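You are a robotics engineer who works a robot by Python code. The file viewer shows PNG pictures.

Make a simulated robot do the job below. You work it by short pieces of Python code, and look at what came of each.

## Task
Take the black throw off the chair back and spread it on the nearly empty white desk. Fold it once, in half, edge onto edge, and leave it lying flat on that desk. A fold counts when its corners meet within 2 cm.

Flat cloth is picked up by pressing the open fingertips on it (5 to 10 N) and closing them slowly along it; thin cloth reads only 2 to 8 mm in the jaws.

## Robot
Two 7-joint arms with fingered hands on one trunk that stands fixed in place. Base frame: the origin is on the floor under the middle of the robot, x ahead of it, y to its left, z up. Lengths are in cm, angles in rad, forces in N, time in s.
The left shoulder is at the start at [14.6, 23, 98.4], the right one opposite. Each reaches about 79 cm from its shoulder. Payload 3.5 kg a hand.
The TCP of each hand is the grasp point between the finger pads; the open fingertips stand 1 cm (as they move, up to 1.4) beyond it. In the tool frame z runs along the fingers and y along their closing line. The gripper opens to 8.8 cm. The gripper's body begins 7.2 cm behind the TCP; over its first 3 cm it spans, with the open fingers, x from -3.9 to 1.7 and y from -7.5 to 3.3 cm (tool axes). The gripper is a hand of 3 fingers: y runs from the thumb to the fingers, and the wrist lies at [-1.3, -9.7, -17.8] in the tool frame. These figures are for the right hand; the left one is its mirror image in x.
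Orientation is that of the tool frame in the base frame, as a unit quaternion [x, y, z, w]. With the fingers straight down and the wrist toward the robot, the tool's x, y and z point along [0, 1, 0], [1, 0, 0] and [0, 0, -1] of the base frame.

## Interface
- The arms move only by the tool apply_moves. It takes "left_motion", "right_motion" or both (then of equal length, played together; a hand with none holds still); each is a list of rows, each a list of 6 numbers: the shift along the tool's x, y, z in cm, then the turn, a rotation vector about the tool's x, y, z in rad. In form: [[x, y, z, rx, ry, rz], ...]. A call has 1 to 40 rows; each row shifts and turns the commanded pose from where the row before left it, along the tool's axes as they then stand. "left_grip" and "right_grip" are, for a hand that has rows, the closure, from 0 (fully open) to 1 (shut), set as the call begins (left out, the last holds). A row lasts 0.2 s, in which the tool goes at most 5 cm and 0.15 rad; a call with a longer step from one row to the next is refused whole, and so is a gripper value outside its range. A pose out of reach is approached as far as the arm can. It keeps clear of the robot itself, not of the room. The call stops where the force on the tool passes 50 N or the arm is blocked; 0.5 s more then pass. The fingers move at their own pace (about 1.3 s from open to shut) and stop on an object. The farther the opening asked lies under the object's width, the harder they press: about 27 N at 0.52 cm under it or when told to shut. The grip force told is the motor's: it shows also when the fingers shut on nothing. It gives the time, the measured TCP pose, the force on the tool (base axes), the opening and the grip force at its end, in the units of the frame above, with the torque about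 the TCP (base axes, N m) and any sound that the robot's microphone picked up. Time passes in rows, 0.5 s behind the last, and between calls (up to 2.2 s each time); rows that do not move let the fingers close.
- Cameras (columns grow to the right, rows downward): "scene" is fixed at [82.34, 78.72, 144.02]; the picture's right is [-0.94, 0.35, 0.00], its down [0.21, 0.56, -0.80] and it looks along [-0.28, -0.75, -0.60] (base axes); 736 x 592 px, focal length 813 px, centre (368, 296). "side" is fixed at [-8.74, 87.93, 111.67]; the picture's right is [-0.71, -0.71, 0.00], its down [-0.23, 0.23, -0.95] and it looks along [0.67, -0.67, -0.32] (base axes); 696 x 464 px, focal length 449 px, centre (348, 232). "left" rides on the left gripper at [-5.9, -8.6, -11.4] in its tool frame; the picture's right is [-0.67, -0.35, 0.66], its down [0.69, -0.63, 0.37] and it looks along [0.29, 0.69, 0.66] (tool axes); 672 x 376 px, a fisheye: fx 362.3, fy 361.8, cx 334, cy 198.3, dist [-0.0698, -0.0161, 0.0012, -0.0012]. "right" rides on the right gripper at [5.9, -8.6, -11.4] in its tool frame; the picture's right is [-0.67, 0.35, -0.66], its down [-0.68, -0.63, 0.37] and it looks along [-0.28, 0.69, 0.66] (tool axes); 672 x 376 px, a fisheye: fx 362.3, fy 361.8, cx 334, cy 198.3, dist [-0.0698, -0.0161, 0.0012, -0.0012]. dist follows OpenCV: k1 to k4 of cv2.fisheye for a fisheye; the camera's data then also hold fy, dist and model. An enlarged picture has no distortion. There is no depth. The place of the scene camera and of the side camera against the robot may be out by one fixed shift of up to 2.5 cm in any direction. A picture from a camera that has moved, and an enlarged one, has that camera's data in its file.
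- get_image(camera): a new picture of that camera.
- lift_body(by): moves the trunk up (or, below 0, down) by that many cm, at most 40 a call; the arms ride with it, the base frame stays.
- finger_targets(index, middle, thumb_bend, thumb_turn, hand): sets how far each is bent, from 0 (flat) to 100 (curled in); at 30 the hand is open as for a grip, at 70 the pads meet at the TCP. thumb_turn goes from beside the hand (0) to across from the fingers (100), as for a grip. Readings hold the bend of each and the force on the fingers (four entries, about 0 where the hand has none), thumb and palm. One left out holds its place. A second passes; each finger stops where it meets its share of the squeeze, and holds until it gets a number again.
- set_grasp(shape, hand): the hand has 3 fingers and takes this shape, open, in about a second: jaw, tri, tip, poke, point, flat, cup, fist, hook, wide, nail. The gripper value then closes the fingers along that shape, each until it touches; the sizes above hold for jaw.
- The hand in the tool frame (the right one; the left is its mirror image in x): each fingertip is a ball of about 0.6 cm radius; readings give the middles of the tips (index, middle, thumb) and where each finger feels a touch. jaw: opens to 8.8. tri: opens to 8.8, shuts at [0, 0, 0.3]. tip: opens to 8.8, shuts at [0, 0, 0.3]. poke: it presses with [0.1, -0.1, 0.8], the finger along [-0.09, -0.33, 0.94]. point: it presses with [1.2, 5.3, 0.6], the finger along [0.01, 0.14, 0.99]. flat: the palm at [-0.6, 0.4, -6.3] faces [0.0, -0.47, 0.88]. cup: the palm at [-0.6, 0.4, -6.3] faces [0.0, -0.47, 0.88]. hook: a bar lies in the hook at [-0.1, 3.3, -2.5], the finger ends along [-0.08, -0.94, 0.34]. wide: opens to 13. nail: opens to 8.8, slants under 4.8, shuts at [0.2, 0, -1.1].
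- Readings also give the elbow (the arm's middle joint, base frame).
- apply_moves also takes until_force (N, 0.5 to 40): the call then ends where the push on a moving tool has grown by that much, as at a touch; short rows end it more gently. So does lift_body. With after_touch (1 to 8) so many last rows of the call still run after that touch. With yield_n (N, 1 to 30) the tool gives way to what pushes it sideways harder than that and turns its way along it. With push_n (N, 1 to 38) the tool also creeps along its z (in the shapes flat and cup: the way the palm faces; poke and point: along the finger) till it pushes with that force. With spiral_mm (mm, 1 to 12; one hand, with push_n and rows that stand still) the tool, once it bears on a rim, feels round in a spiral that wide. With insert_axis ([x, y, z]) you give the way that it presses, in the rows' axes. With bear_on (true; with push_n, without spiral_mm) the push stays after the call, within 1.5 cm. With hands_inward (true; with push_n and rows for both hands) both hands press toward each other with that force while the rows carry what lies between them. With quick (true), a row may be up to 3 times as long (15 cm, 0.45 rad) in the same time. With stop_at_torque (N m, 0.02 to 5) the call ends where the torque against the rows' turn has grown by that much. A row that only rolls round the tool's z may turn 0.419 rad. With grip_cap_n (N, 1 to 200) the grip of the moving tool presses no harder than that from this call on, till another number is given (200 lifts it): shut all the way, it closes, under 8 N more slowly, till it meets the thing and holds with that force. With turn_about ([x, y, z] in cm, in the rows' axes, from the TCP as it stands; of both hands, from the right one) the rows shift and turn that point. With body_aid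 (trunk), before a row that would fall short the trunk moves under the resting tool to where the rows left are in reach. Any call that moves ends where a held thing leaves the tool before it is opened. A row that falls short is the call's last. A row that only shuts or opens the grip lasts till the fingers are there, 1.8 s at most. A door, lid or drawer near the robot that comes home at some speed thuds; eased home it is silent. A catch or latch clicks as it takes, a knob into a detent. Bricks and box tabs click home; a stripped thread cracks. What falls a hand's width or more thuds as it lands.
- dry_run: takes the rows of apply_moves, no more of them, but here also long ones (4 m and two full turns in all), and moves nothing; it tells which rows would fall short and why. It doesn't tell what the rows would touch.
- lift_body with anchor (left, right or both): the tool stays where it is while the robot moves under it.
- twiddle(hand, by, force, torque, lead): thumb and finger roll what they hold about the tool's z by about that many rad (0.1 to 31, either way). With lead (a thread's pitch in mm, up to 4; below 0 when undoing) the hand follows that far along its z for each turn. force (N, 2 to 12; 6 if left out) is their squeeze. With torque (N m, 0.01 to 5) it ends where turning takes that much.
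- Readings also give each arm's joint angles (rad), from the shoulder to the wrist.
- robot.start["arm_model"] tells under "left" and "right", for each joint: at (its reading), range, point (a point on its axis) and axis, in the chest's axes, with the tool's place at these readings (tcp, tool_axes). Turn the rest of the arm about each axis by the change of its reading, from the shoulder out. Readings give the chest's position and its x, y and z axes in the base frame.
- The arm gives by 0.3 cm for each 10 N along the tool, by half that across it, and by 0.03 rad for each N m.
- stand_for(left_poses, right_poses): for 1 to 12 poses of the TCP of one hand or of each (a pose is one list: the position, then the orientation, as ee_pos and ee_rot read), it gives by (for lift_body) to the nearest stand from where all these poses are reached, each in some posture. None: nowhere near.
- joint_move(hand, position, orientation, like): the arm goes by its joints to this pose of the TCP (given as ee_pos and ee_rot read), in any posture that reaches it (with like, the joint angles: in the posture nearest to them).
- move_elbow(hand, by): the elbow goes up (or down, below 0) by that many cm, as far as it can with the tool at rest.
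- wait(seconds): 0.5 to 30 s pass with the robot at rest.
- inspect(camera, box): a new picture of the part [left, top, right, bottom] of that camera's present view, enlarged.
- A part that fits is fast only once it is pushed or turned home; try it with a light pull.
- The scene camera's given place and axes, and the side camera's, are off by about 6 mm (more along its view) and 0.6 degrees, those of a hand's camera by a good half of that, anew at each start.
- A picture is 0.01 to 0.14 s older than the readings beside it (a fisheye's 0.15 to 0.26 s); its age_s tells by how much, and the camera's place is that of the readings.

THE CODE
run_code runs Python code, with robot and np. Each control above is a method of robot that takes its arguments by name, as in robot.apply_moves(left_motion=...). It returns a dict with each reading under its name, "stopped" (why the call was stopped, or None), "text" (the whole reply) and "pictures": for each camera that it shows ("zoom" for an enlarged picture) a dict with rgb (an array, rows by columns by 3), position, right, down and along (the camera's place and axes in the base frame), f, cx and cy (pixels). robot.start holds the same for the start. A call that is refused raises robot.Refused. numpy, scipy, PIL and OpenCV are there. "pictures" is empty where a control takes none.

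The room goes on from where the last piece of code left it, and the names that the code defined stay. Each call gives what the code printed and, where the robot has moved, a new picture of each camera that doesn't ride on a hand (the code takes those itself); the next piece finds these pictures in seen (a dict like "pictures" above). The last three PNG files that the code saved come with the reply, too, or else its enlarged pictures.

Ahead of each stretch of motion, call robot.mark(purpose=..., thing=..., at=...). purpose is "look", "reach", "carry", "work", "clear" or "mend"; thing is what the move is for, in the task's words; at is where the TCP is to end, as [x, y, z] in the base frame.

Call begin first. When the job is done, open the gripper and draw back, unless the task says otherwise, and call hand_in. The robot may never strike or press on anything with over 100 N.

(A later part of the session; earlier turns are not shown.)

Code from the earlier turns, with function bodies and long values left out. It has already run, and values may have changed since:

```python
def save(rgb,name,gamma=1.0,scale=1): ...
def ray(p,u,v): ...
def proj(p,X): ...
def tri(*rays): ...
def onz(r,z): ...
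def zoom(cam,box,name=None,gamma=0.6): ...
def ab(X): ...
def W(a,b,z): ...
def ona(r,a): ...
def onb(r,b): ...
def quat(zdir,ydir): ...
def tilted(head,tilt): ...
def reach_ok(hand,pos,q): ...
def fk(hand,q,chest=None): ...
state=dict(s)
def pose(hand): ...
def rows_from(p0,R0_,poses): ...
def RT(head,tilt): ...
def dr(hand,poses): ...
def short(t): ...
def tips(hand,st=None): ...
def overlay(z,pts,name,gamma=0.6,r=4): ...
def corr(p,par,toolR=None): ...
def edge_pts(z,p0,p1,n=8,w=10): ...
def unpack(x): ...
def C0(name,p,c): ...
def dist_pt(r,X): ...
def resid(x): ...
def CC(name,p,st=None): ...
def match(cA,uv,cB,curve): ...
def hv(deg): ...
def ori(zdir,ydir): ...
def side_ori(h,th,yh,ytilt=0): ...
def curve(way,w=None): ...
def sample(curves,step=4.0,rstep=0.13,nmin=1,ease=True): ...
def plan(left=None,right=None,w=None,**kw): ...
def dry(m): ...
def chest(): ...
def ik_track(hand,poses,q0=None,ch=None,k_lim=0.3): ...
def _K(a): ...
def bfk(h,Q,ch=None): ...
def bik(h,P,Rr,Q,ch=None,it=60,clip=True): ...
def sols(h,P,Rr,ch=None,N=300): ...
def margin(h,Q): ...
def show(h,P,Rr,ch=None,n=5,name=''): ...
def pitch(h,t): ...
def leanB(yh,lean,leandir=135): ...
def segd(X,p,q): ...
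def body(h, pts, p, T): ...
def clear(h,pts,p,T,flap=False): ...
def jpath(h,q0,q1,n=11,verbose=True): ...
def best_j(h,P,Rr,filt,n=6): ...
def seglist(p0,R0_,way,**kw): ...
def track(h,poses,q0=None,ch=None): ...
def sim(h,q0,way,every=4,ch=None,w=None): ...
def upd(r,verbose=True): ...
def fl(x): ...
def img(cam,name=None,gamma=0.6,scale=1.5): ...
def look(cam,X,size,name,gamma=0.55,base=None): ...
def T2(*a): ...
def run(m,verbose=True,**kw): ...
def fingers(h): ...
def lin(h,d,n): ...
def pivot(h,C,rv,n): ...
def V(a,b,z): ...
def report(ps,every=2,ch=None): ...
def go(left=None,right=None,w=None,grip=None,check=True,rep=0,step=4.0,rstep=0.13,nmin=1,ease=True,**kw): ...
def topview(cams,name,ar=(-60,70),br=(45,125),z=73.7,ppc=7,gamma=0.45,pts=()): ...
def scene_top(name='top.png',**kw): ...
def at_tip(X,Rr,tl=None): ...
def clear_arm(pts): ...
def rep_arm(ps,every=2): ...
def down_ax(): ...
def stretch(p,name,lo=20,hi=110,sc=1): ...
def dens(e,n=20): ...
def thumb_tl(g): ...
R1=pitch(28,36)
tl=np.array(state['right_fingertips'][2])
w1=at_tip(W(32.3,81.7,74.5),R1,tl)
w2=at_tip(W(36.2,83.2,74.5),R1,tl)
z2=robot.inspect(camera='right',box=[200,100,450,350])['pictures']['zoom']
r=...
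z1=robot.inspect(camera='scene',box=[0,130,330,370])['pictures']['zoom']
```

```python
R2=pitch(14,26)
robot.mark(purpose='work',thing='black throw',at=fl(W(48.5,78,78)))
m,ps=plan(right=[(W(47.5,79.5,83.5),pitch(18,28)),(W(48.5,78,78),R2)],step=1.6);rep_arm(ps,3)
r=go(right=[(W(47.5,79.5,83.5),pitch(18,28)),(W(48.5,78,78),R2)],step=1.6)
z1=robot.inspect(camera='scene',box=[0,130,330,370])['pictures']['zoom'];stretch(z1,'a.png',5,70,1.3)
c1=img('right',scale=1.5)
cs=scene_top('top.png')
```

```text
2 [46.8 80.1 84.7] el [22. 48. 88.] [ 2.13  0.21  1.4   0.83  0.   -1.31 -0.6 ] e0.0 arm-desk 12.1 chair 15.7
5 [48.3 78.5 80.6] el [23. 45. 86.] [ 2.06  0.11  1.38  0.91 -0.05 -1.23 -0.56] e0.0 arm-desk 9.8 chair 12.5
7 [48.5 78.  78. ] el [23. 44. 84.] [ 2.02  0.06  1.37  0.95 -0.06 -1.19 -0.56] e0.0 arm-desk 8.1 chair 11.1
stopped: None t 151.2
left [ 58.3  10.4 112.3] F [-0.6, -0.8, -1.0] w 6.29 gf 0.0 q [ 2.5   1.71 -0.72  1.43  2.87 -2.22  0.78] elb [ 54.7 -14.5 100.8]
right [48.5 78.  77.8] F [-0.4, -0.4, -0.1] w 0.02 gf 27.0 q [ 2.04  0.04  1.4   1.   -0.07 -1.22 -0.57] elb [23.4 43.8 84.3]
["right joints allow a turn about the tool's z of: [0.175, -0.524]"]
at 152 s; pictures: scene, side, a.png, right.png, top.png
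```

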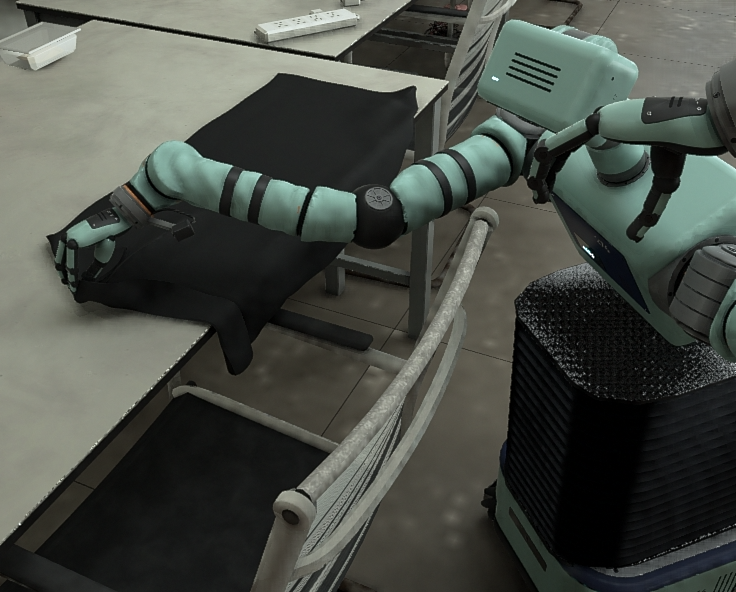

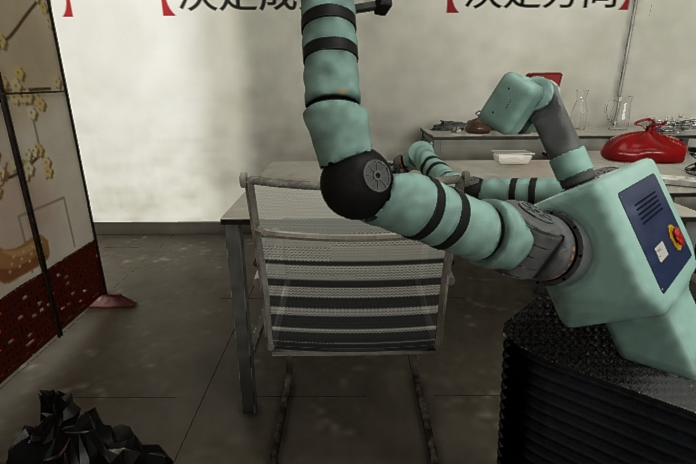

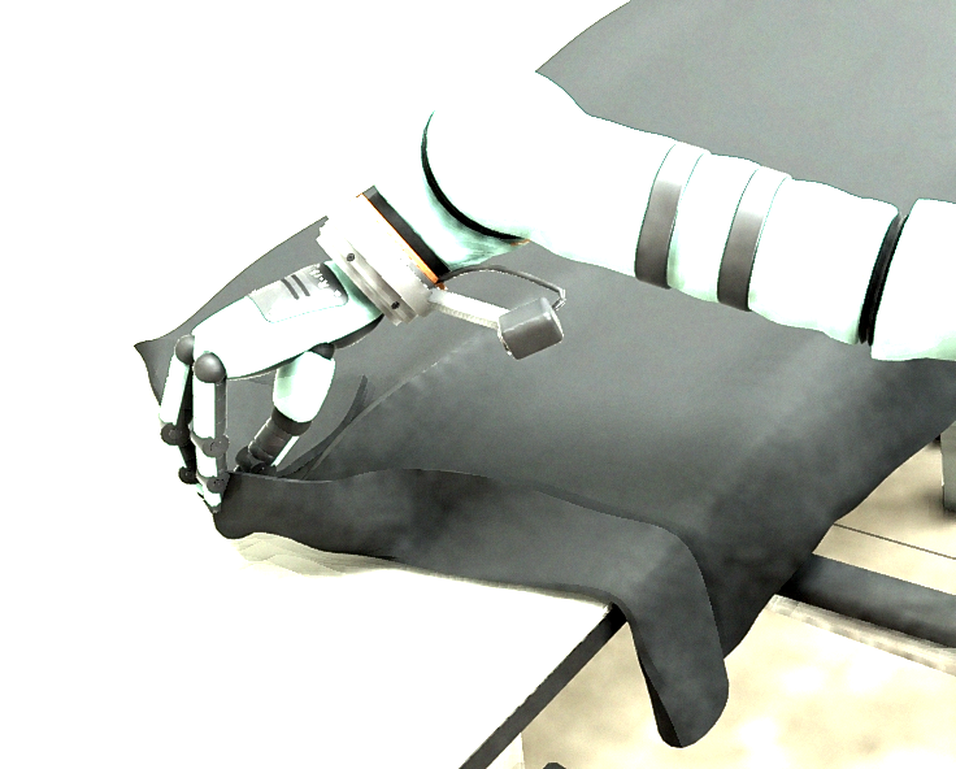

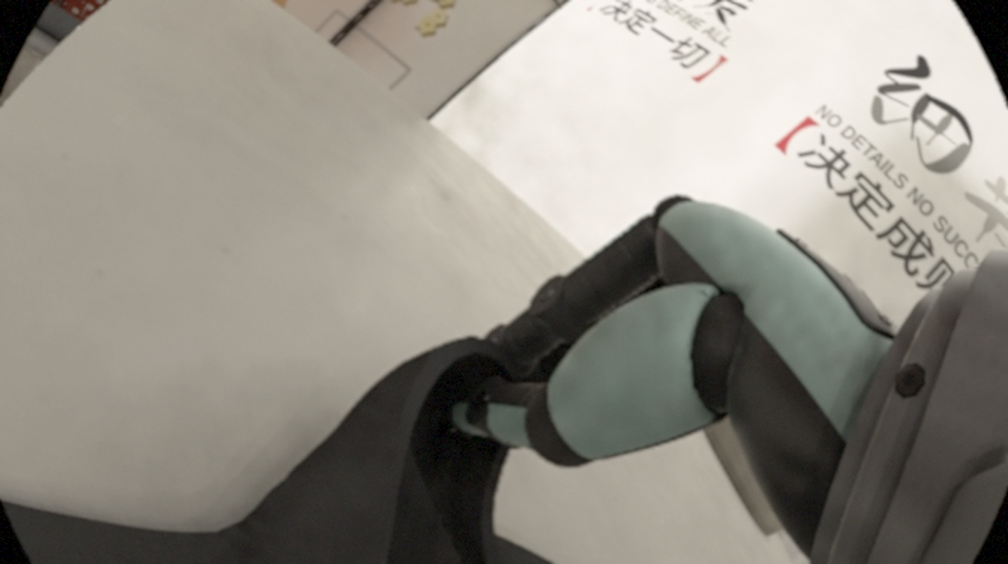

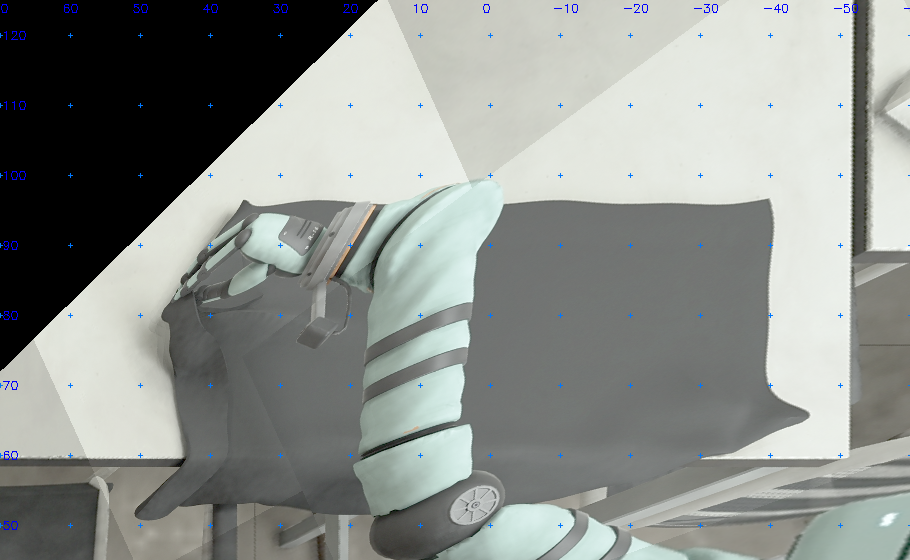

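```python
tg=(W(42,85,92),pitch(10,20))
way=[(W(46.5,80.5,85),pitch(12,23)),tg]
robot.mark(purpose='work',thing='black throw',at=fl(tg[0]))
m,ps=plan(right=way,step=2);rep_arm(ps,3)
r=go(right=way,step=2)
z1=robot.inspect(camera='scene',box=[0,110,340,380])['pictures']['zoom'];stretch(z1,'a.png',5,70,1.3)
z2=robot.inspect(camera='right',box=[0,200,672,376])['pictures']['zoom'];stretch(z2,'b.png',5,70,1.3)
```

```text
2 [47.6 79.2 81.7] el [23. 46. 87.] [ 2.1   0.14  1.38  0.86 -0.15 -1.23 -0.48] e0.0 arm-desk 11.2 chair 13.4
5 [45.8 81.2 86.4] el [21. 48. 91.] [ 2.18  0.27  1.36  0.7  -0.23 -1.26 -0.37] e0.0 arm-desk 14.5 chair 17.0
8 [43.4 83.6 90.3] el [16. 52. 95.] [ 2.27  0.5   1.31  0.37 -0.31 -1.22 -0.25] e0.0 arm-desk 17.3 chair 22.0
10 [42. 85. 92.] el [13. 54. 97.] [ 2.3   0.61  1.29  0.22 -0.34 -1.2  -0.21] e1.1 arm-desk 18.4 chair 23.9
NOT RUN: right hand would fall short: row 11 (row 11: the arm is stretched; short by 1.3 cm and 0.0 rad; no clear posture reaches the last pose from here; it does with the tool turned by [0.087, -0.524, 0.0] rad about the base axes; with body_aid the robot looks for a place from which the rows are in reach)
at 152 s; pictures: scene, side, a.png, b.png
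```

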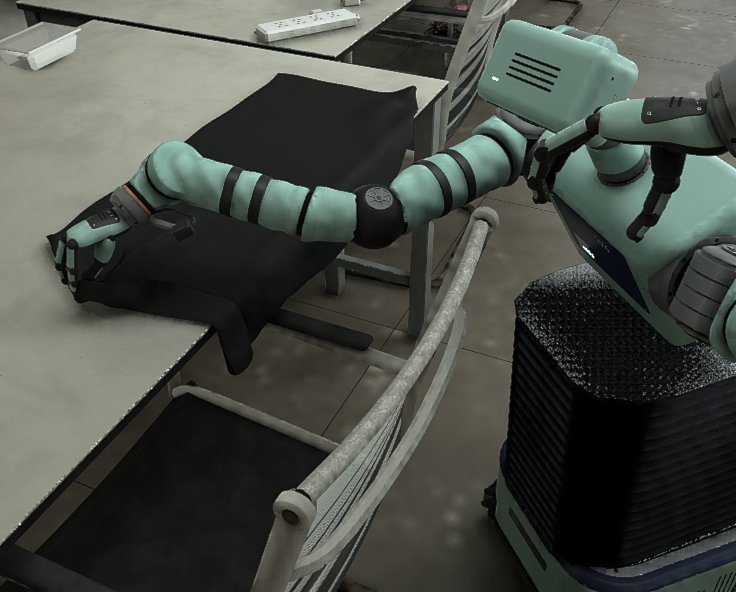

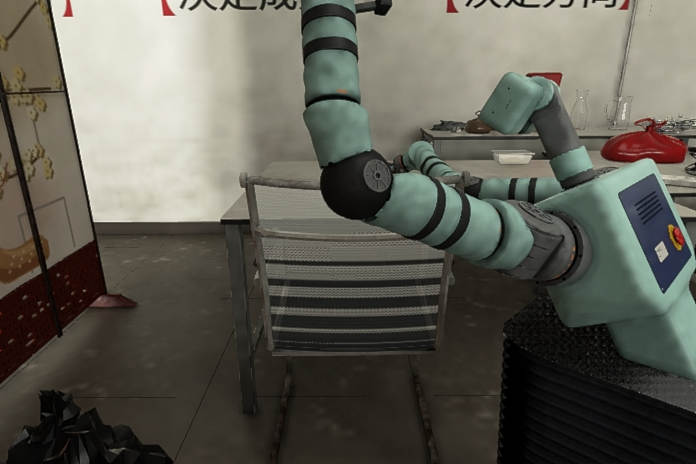

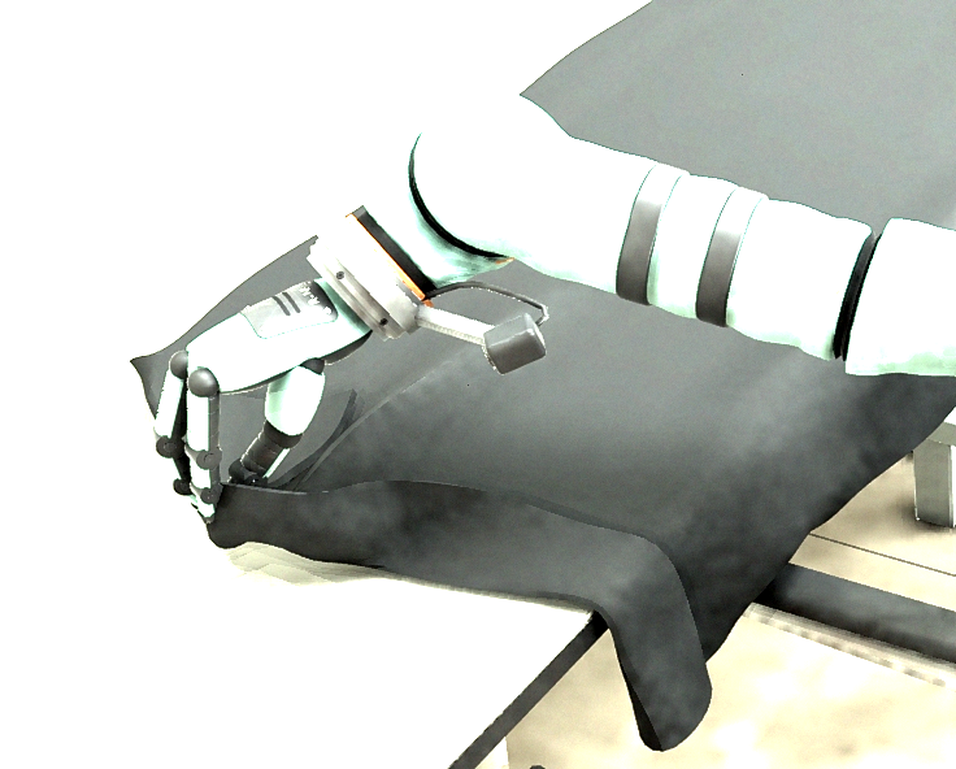

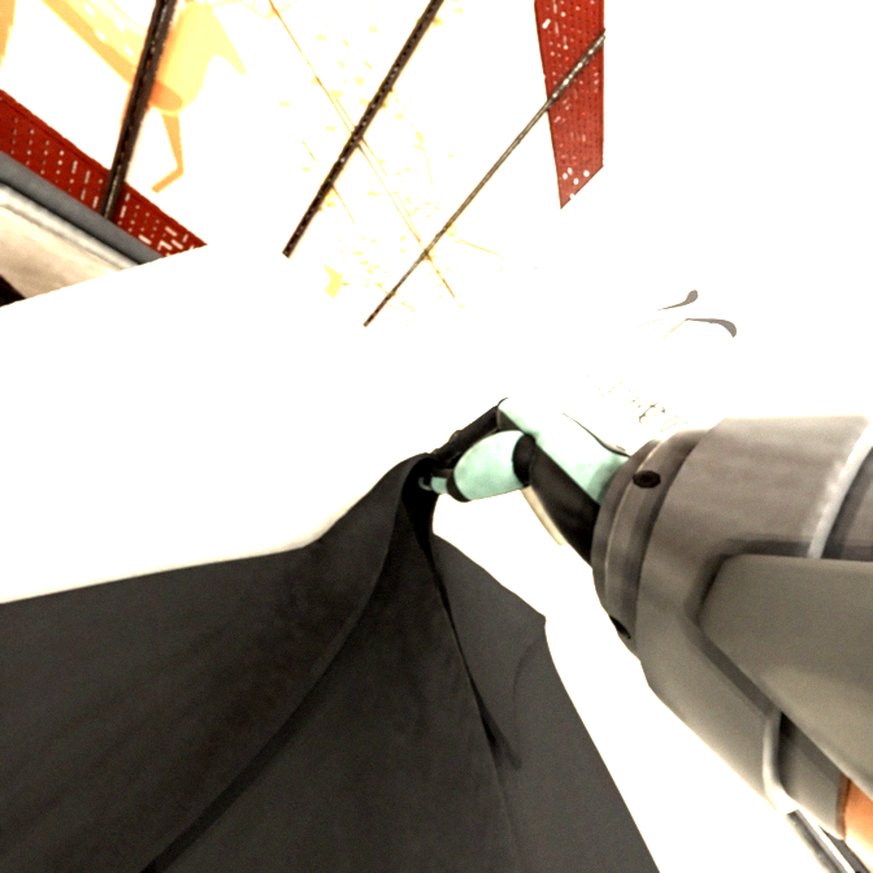

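```python
tg=(W(41.5,82,94),pitch(10,21))
way=[(W(46.3,79.5,86),pitch(12,23)),tg]
robot.mark(purpose='work',thing='black throw',at=fl(tg[0]))
r=go(right=way,step=2)
z1=robot.inspect(camera='scene',box=[0,110,340,380])['pictures']['zoom'];stretch(z1,'a.png',5,70,1.3)
z2=robot.inspect(camera='right',box=[0,200,672,376])['pictures']['zoom'];stretch(z2,'b.png',5,70,1.3)
```

```text
stopped: None t 154.4
left [ 58.4  10.5 112.5] F [-0.6, 0.0, -0.5] w 6.29 gf 0.1 q [ 2.5   1.71 -0.72  1.43  2.87 -2.22  0.78] elb [ 54.9 -14.6 100.5]
right [41.4 81.9 94.1] F [-0.3, -0.6, -0.8] w 0.02 gf 26.9 q [ 2.32  0.35  1.33  0.72 -0.25 -1.46 -0.26] elb [19.  48.9 95.5]
["right joints allow a turn about the tool's z of: [1.047, -0.175]"]
at 156 s; pictures: scene, side, a.png, b.png
```

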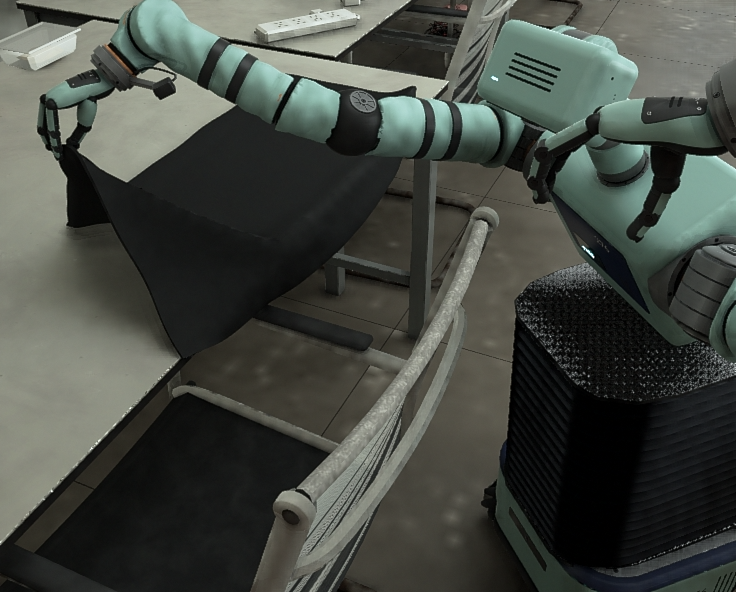

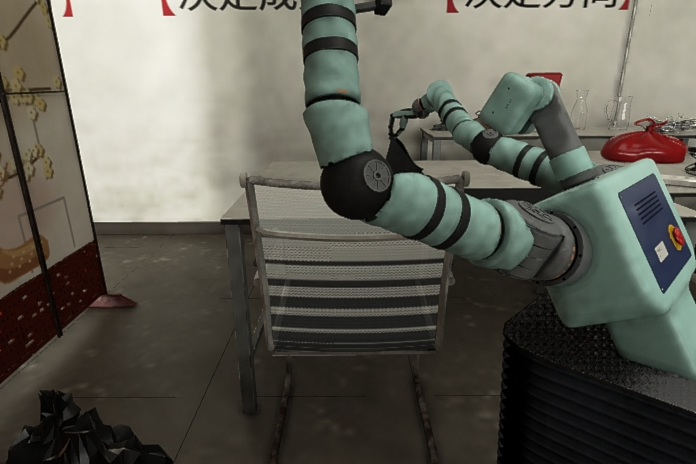

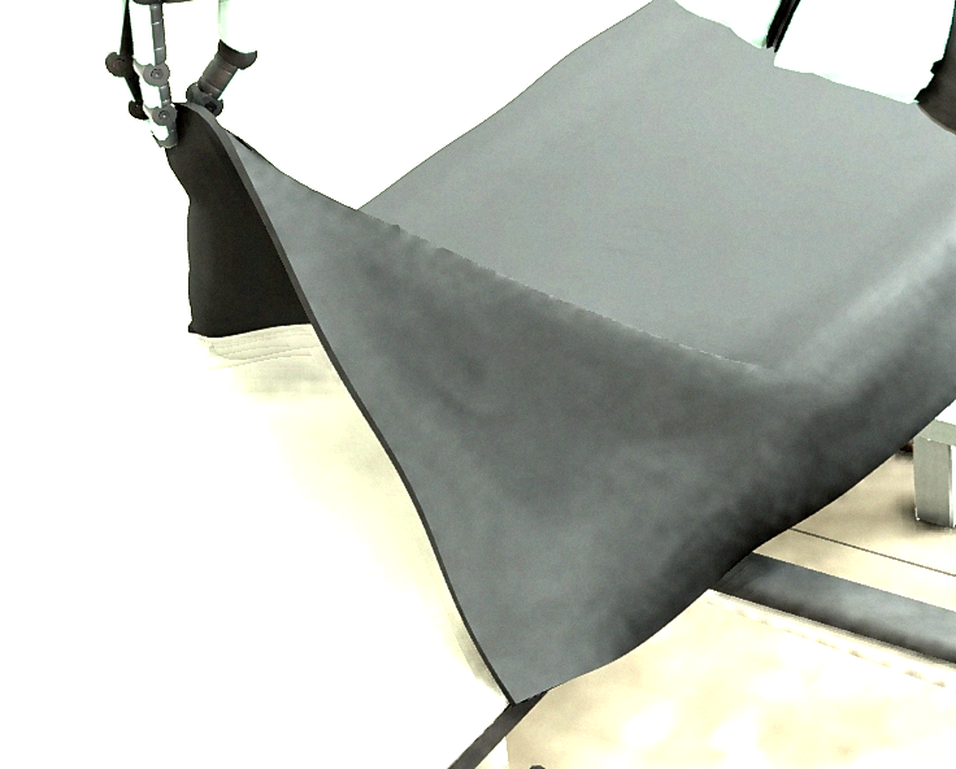

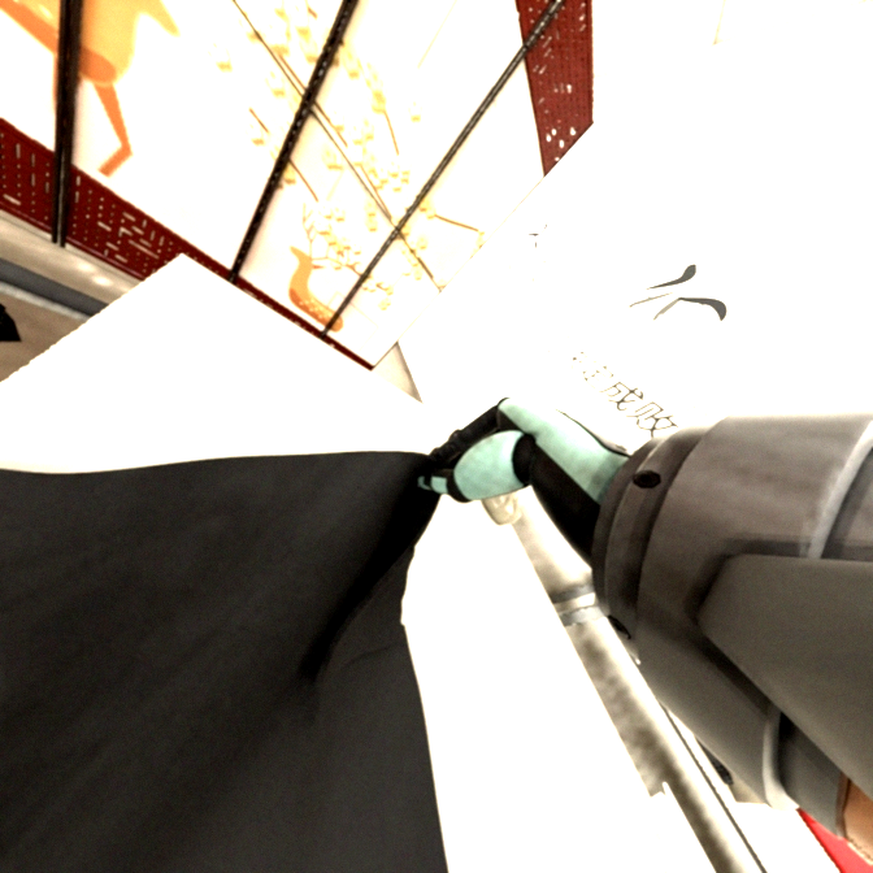

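```python
z2=robot.inspect(camera='right',box=[190,290,330,376])['pictures']['zoom'];print(np.percentile(z2['rgb'],[1,10,30,50]));stretch(z2,'b.png',10,55,1.3)
Z=CC('right',z2);print(ab(Z['position']),Z['f'])
S=CC('scene',z1)
print('D',ab(onz(ray(S,513/1.3,705/1.3),73.7)),'foot',ab(onz(ray(S,190/1.3,332/1.3),73.6)))
cs_=CC('side',robot.get_image(camera='side')['pictures']['side'])
u,v=proj(cs_,W(38,84,82));print(u,v)
z3=robot.inspect(camera='side',box=[int(u-60),int(v-40),int(u+60),int(v+40)])['pictures']['zoom'];save(z3['rgb'],'c.png',0.5)
zw=robot.inspect(camera='right',box=[0,330,560,376])['pictures']['zoom'];stretch(zw,'a.png',10,55,1.4)
```

```text
[ 2.  6. 29. 39.]
[ 35.2  69.9 101.7] 1429.8
D [50.9 59.3 73.7] foot [31.4 95.5 73.6]
401.2105435515985 173.0343103350291
at 156 s; pictures: b.png, c.png, a.png
```

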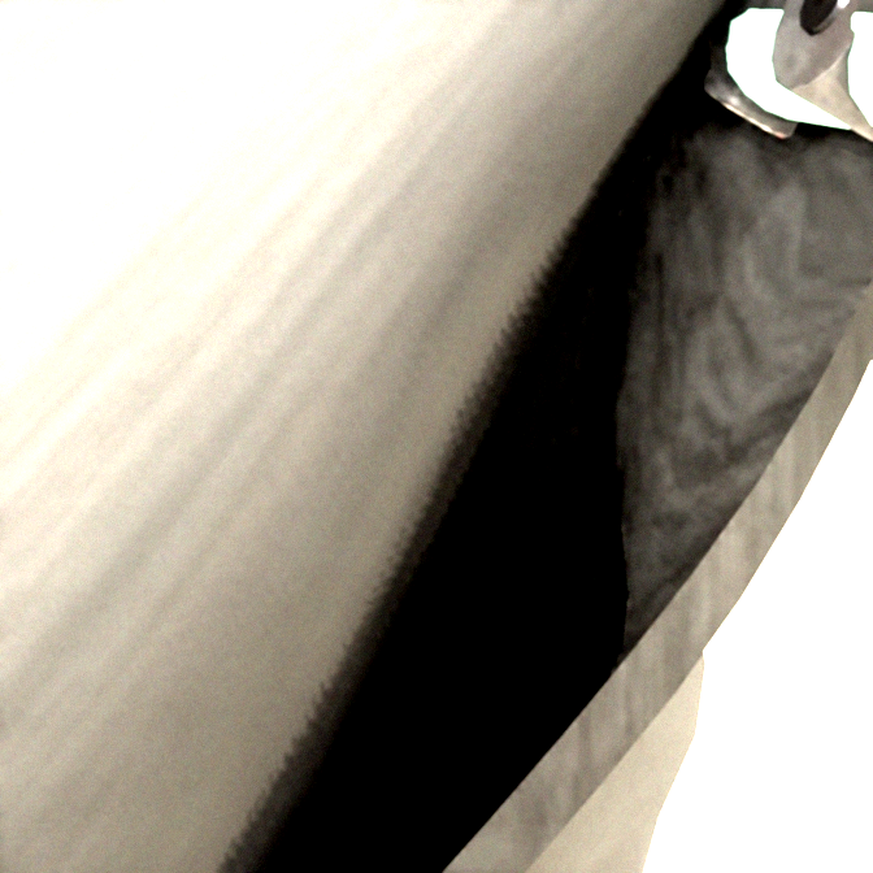

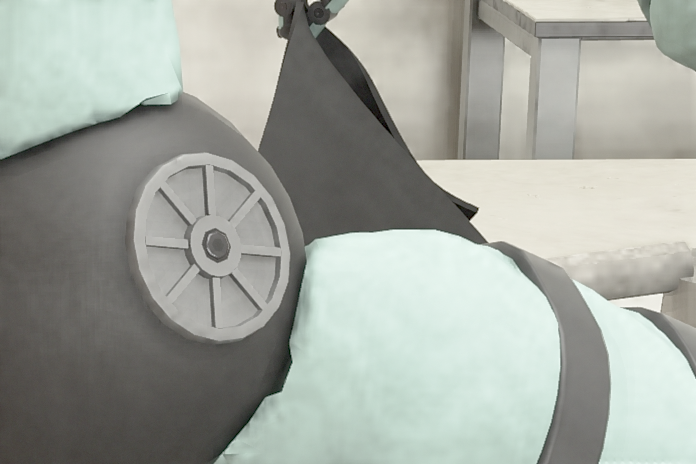

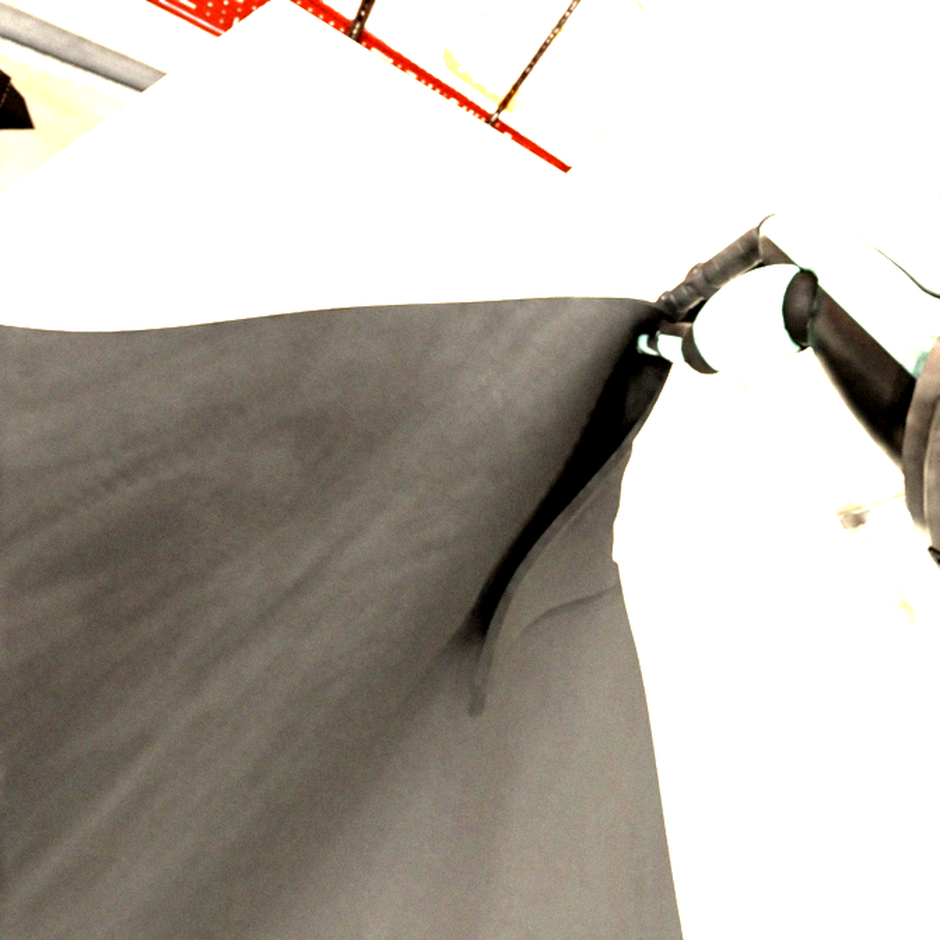

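```python
ZW=CC('right',zw);SD=CC('side',z3)
print('A',T2(ray(ZW,476/1.4,712/1.4),ray(SD,478,208)))
print('foot',T2(ray(ZW,616/1.4,562/1.4),ray(S,190/1.3,332/1.3)))
cs=scene_top('top.png')
```

```text
A (array([31.4, 78.2, 84.5]), [0.07, 0.07])
foot (array([32.2, 94.6, 74.3]), [0.02, 0.02])
at 156 s; pictures: top.png
```

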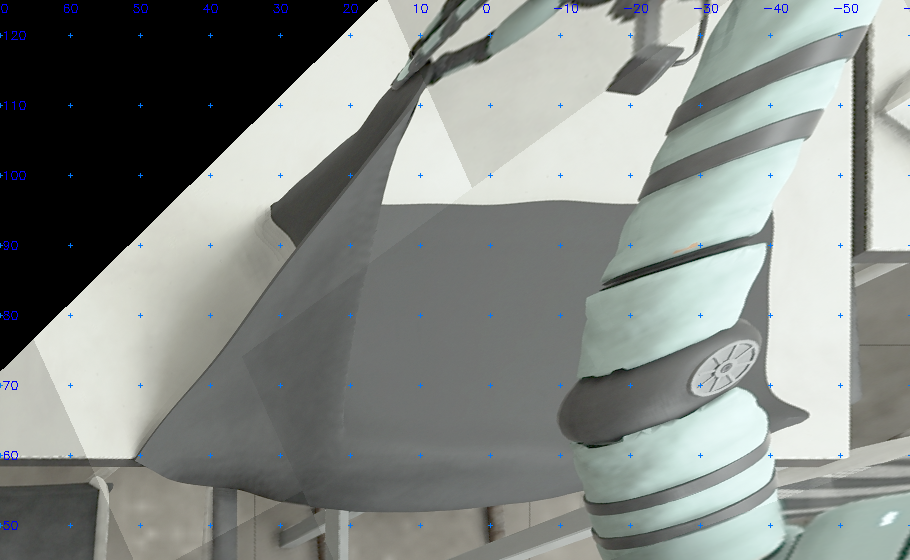

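```python
R3=pitch(18,20)
way=[(W(44,77.5,88.5),pitch(13,20)),(W(46.8,77.8,82),pitch(16,20)),(W(47.8,79,76.5),R3)]
robot.mark(purpose='carry',thing='black throw',at=fl(way[-1][0]))
m,ps=plan(right=way,step=1.8);rep_arm(ps,4)
r=go(right=way,step=1.8)
z1=robot.inspect(camera='scene',box=[0,130,330,390])['pictures']['zoom'];stretch(z1,'a.png',5,70,1.3)
zw=robot.inspect(camera='right',box=[0,330,560,376])['pictures']['zoom'];stretch(zw,'b.png',10,55,1.3)
```

```text
3 [43.1 78.6 90.7] el [22. 46. 92.] [ 2.26  0.19  1.36  0.93 -0.21 -1.51 -0.32] e0.0 arm-desk 17.6 chair 14.9
7 [45.4 77.2 85.4] el [23. 45. 89.] [ 2.18  0.11  1.37  0.97 -0.17 -1.46 -0.39] e0.0 arm-desk 14.6 chair 12.7
11 [47.3 78.3 79.7] el [22. 46. 87.] [ 2.08  0.16  1.37  0.83 -0.12 -1.31 -0.47] e0.0 arm-desk 10.6 chair 14.0
14 [47.8 79.  76.5] el [21. 48. 85.] [ 2.03  0.19  1.36  0.73 -0.1  -1.23 -0.53] e0.0 arm-desk 8.4 chair 14.5
stopped: None t 159.0
left [ 58.4  10.5 112.4] F [-0.2, 0.0, -0.1] w 6.29 gf 0.0 q [ 2.5   1.71 -0.72  1.43  2.87 -2.22  0.78] elb [ 55.1 -14.6 100.6]
right [47.8 78.8 76.6] F [-1.4, 0.4, 0.6] w 0.02 gf 26.4 q [ 2.    0.18  1.25  0.78 -0.   -1.3  -0.45] elb [21.4 47.4 84.4]
["right joints allow a turn about the tool's z of: [1.222, -0.349]"]
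at 159 s; pictures: scene, side, a.png, b.png
```

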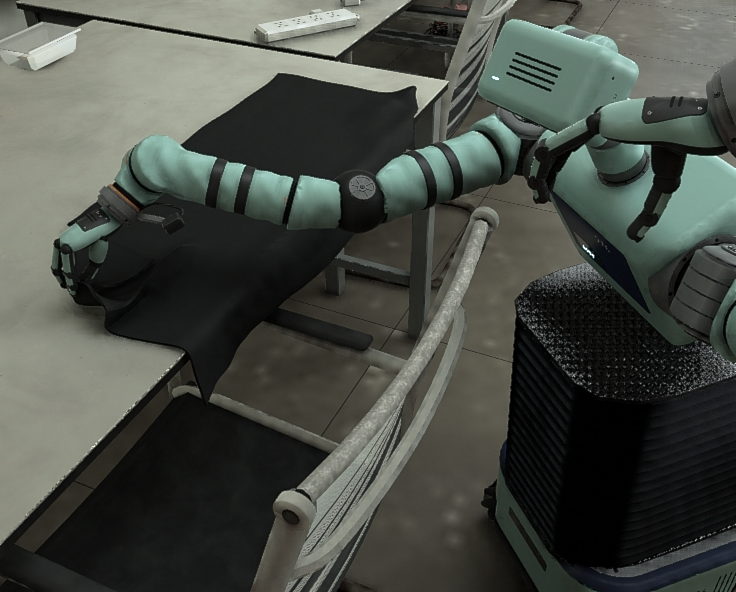

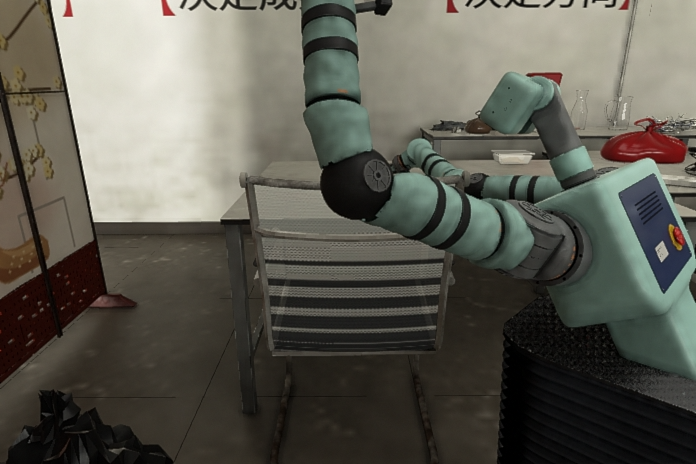

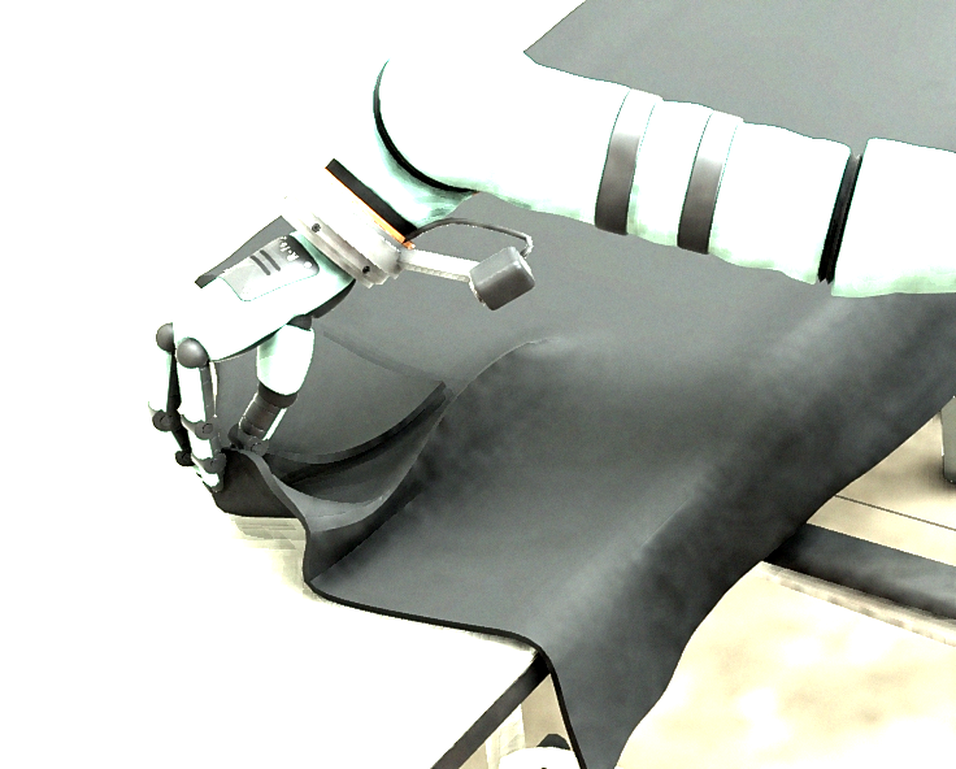

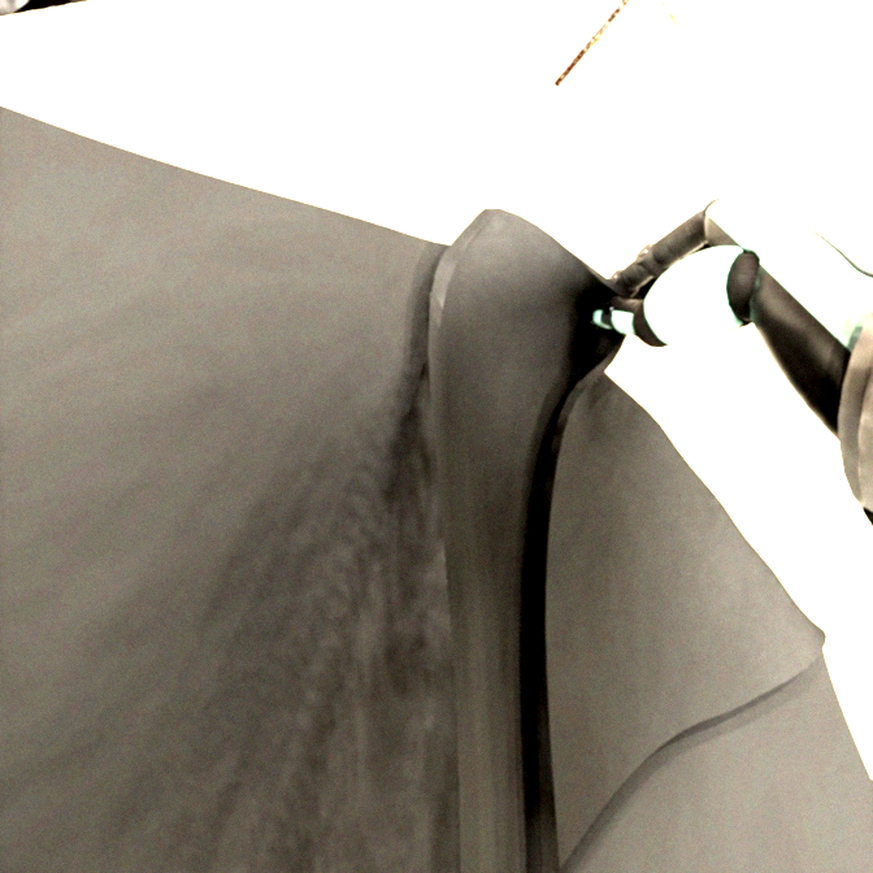

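```python
z1=robot.inspect(camera='scene',box=[320,60,460,220])['pictures']['zoom'];stretch(z1,'a.png',5,90,1.4)
S=CC('scene',z1)
cs_=CC('side',robot.get_image(camera='side')['pictures']['side'])
u,v=proj(cs_,W(-40,65,75));print(u,v)
z3=robot.inspect(camera='side',box=[int(u-70),int(v-46),int(u+70),int(v+46)])['pictures']['zoom'];save(z3['rgb'],'c.png',0.5)
cs=scene_top('top.png',ar=(-60,0),br=(45,105),ppc=13)
```

```text
659.9336640239088 206.7166676686631
Traceback (most recent call last):
  File "code88", line 5, in <module>
    z3=robot.inspect(camera='side',box=[int(u-70),int(v-46),int(u+70),int(v+46)])['pictures']['zoom'];save(z3['rgb'],'c.png',0.5)
       ~~~~~~~~~~~~~^^^^^^^^^^^^^^^^^^^^^^^^^^^^^^^^^^^^^^^^^^^^^^^^^^^^^^^^^^^^^
Refused: 729 is not a number from 0 to 696
at 159 s; pictures: a.png
```

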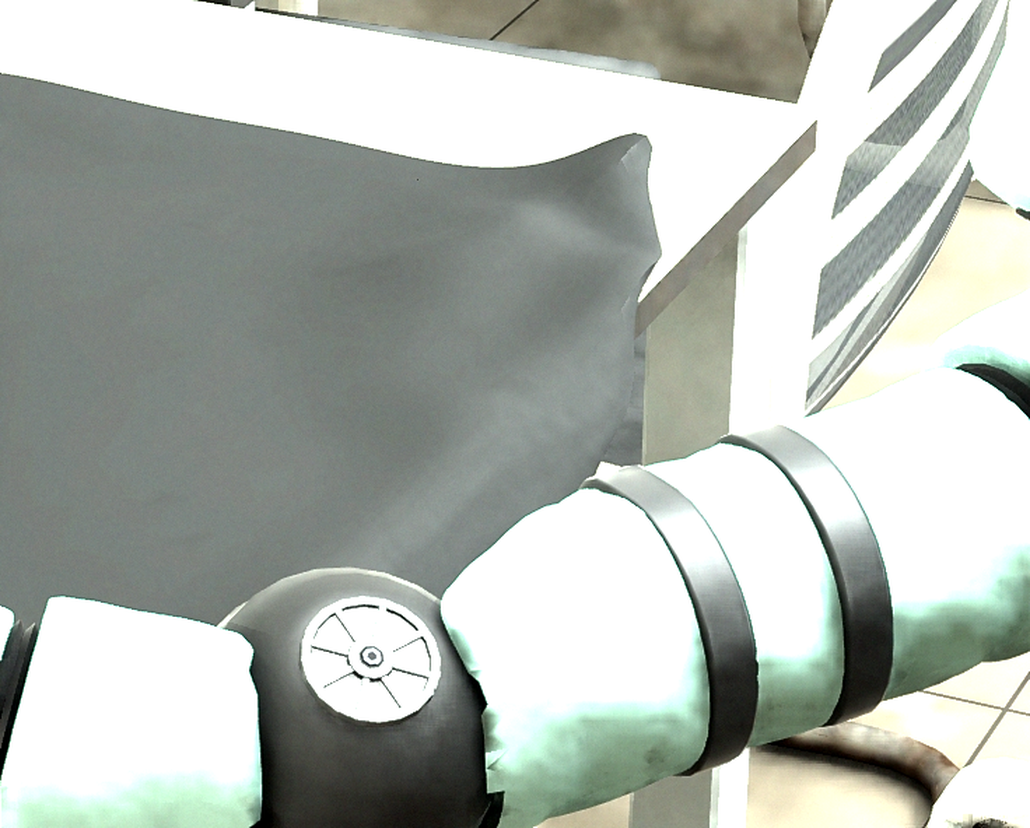

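```python
R4=pitch(-120,-10)
show('right',W(-38,68,86),R4,n=5)
show('right',W(-40,67,77),pitch(-130,-22),n=5)
p0,Rn=pose('right')
way=[(p0+[0,0,7],Rn),(W(30,78,90),pitch(0,12)),(W(0,76,92),pitch(-50,3)),(W(-25,72,90),pitch(-98,-5)),(W(-37,68,86),R4)]
m,ps=plan(right=way);rep_arm(ps,3);dry(m)
```

```text
right [-38.  68.  86.] 122
    [1.09 1.34 1.51 1.37 0.94 2.86 1.9 ] elb [ 29. -52.  83.] [-15.9  57.1  82.8] m 0.0
    [1.22 1.34 1.49 1.37 1.02 2.65 2.03] elb [ 31. -51.  84.] [-14.3  57.8  83.8] m 0.21
    [-1.15  2.55 -1.73  1.39  0.97  1.87  2.49] elb [ 35. -46.  93.] [-7.3 57.2 92.9] m 0.0
    [-1.15  1.21  1.73  1.39 -2.54  2.15 -2.54] elb [  3. -50.  98.] [-33.1  37.4  97.5] m 0.0
    [2.87 1.19 1.43 1.39 0.52 1.14 2.92] elb [ 34. -42. 107.] [ -5.8  53.6 107. ] m 0.08
    [ 1.09  1.34  1.51  1.37  0.39 -2.86  1.35] elb [ 29. -52.  83.] [-15.9  57.1  82.8] m 0.0
    [ 1.64  1.31  1.44  1.38 -0.55 -2.19  0.67] elb [ 35. -49.  88.] [-9.7 59.3 88.2] m 0.67
    [-0.75  1.26  1.73  1.38  2.12 -2.65  2.35] elb [  5. -52.  91.] [-33.4  40.2  90.9] m 0.21
    [-1.15  1.21  1.73  1.39  2.1  -2.15  2.1 ] elb [  3. -50.  98.] [-33.1  37.4  97.5] m 0.0
    [ 2.97  1.18  1.44  1.39 -2.14 -1.08  0.45] elb [ 33. -42. 108.] [ -6.5  52.5 108.3] m 0.0
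 right [-40.  67.  77.] 171
    [0.92 1.26 1.78 1.28 0.98 2.86 2.08] elb [ 27. -52.  79.] [-17.6  55.6  79.3] m 0.0
    [-0.76  1.17  1.49  1.29 -2.71  2.28 -2.57] elb [  3. -51.  89.] [-34.5  38.   89.5] m 0.16
    [-1.15  1.2   1.42  1.29 -2.11  1.84 -2.28] elb [  3. -50.  97.] [-33.5  37.1  96.7] m 0.0
    [2.73 1.42 1.58 1.26 0.55 1.28 3.  ] elb [ 31. -47. 102.] [-11.4  55.4 102. ] m 0.0
    [ 0.64  2.46 -1.76  1.29 -0.45  1.1  -2.62] elb [ 19. -46. 107.] [-19.   46.  106.7] m 0.11
    [ 0.92  1.26  1.78  1.28  0.44 -2.86  1.53] elb [ 27. -52.  79.] [-17.6  55.6  79.3] m 0.0
    [ 1.52  1.34  1.78  1.27 -0.65 -2.12  0.79] elb [ 33. -50.  86.] [-12.   58.7  86.4] m 0.74
    [-1.04  2.43 -1.44  1.29 -1.29 -1.67  0.64] elb [ 33. -48.  94.] [-10.6  56.7  94.2] m 0.11
    [ 2.74  1.42  1.58  1.26 -1.9  -1.27  0.58] elb [ 31. -47. 102.] [-11.4  55.3 102.2] m 0.22
    [ 0.51  2.45 -1.74  1.29 -2.86 -1.09  1.04] elb [ 21. -46. 107.] [-17.9  47.1 106.6] m 0.0
2 [47.8 78.8 83.4] el [20. 49. 89.] [ 2.12  0.27  1.23  0.65 -0.06 -1.32 -0.36] e0.0 arm-desk 12.7 chair 17.1
5 [43.  78.6 87.2] el [22. 47. 90.] [ 2.16  0.2   1.24  0.91 -0.13 -1.55 -0.22] e0.0 arm-desk 15.0 chair 15.0
8 [31.9 78.1 89.7] el [23. 45. 91.] [ 2.21  0.13  1.3   1.33 -0.17 -1.87 -0.22] e0.0 arm-desk 17.0 chair 13.2
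11 [21.6 77.6 90.9] el [23. 45. 92.] [ 2.23  0.15  1.28  1.58 -0.3  -1.99 -0.15] e0.0 arm-desk 17.9 chair 13.4
14 [10.7 76.9 91.7] el [21. 47. 92.] [ 2.23  0.24  1.24  1.73 -0.45 -2.06 -0.09] e0.0 arm-desk 17.2 chair 16.1
17 [-0.1 76.  92. ] el [18. 51. 93.] [ 2.2   0.4   1.19  1.78 -0.58 -2.07 -0.04] e0.0 arm-desk 15.8 chair 20.1
20 [-9.7 74.8 91.7] el [14. 54. 93.] [ 2.17  0.59  1.18  1.77 -0.69 -2.05  0.05] e0.0 arm-desk 14.8 chair 23.9
23 [-18.3  73.5  90.9] el [ 8. 57. 93.] [ 2.13  0.78  1.2   1.7  -0.78 -2.01  0.16] e0.0 arm-desk 14.3 chair 26.7
26 [-26.2  71.7  89.8] el [ 3. 59. 93.] [ 2.08  0.97  1.25  1.59 -0.86 -1.97  0.28] e0.0 arm-desk 14.2 chair 28.4
29 [-33.1  69.5  87.6] el [-2. 60. 93.] [ 2.03  1.14  1.34  1.49 -0.92 -1.92  0.39] e0.0 arm-desk 13.9 chair 30.0
31 [-37.  68.  86.] el [-6. 60. 93.] [ 1.99  1.25  1.41  1.41 -0.97 -1.88  0.46] e0.0 arm-desk 13.7 chair 31.0
32 rows: ['every row is in reach']
at 159 s; pictures: scene, side
```

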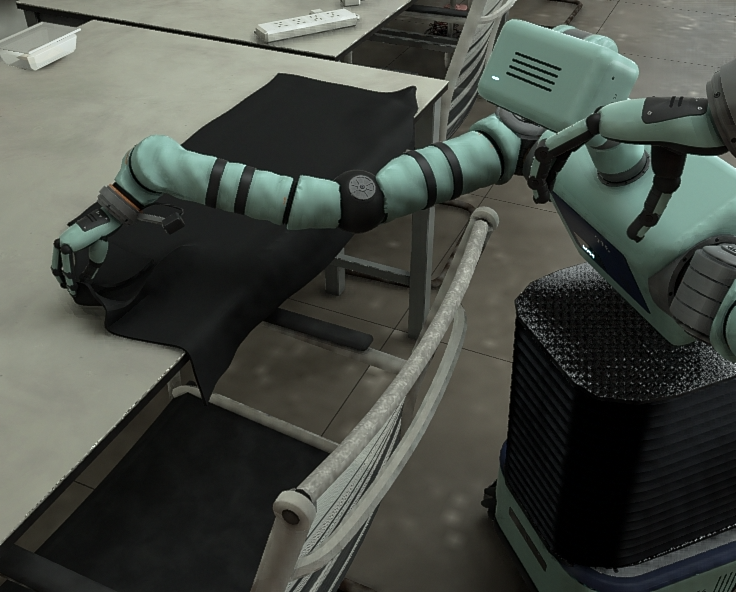

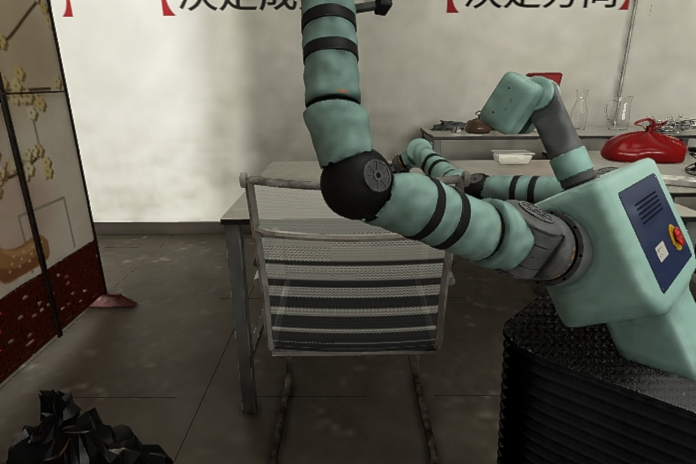

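```python
p0,Rn=pose('right')
robot.mark(purpose='clear',thing='black throw',at=fl(p0+[0,0,8]))
rows=lin('right',[0,0,0.8],4)+lin('right',[0,0,7.2],4)
r=run({'right_motion':rows},right_grip=0.45)
z1=robot.inspect(camera='scene',box=[0,130,330,390])['pictures']['zoom'];stretch(z1,'a.png',5,70,1.3)
zw=robot.inspect(camera='right',box=[0,330,560,376])['pictures']['zoom'];stretch(zw,'b.png',10,55,1.3)
```

```text
stopped: None t 161.8
left [ 58.4  10.5 112.4] F [0.5, 0.6, 0.4] w 6.29 gf 0.1 q [ 2.5   1.71 -0.72  1.43  2.87 -2.22  0.78] elb [ 55.1 -14.6 100.6]
right [47.7 78.7 84.7] F [0.0, -0.3, 0.5] w 4.8 gf 0.1 q [ 2.14  0.26  1.22  0.7  -0.04 -1.39 -0.33] elb [20.6 48.3 89.4]
["right joints allow a turn about the tool's z of: [1.047, -0.175]"]
at 162 s; pictures: scene, side, a.png, b.png
```

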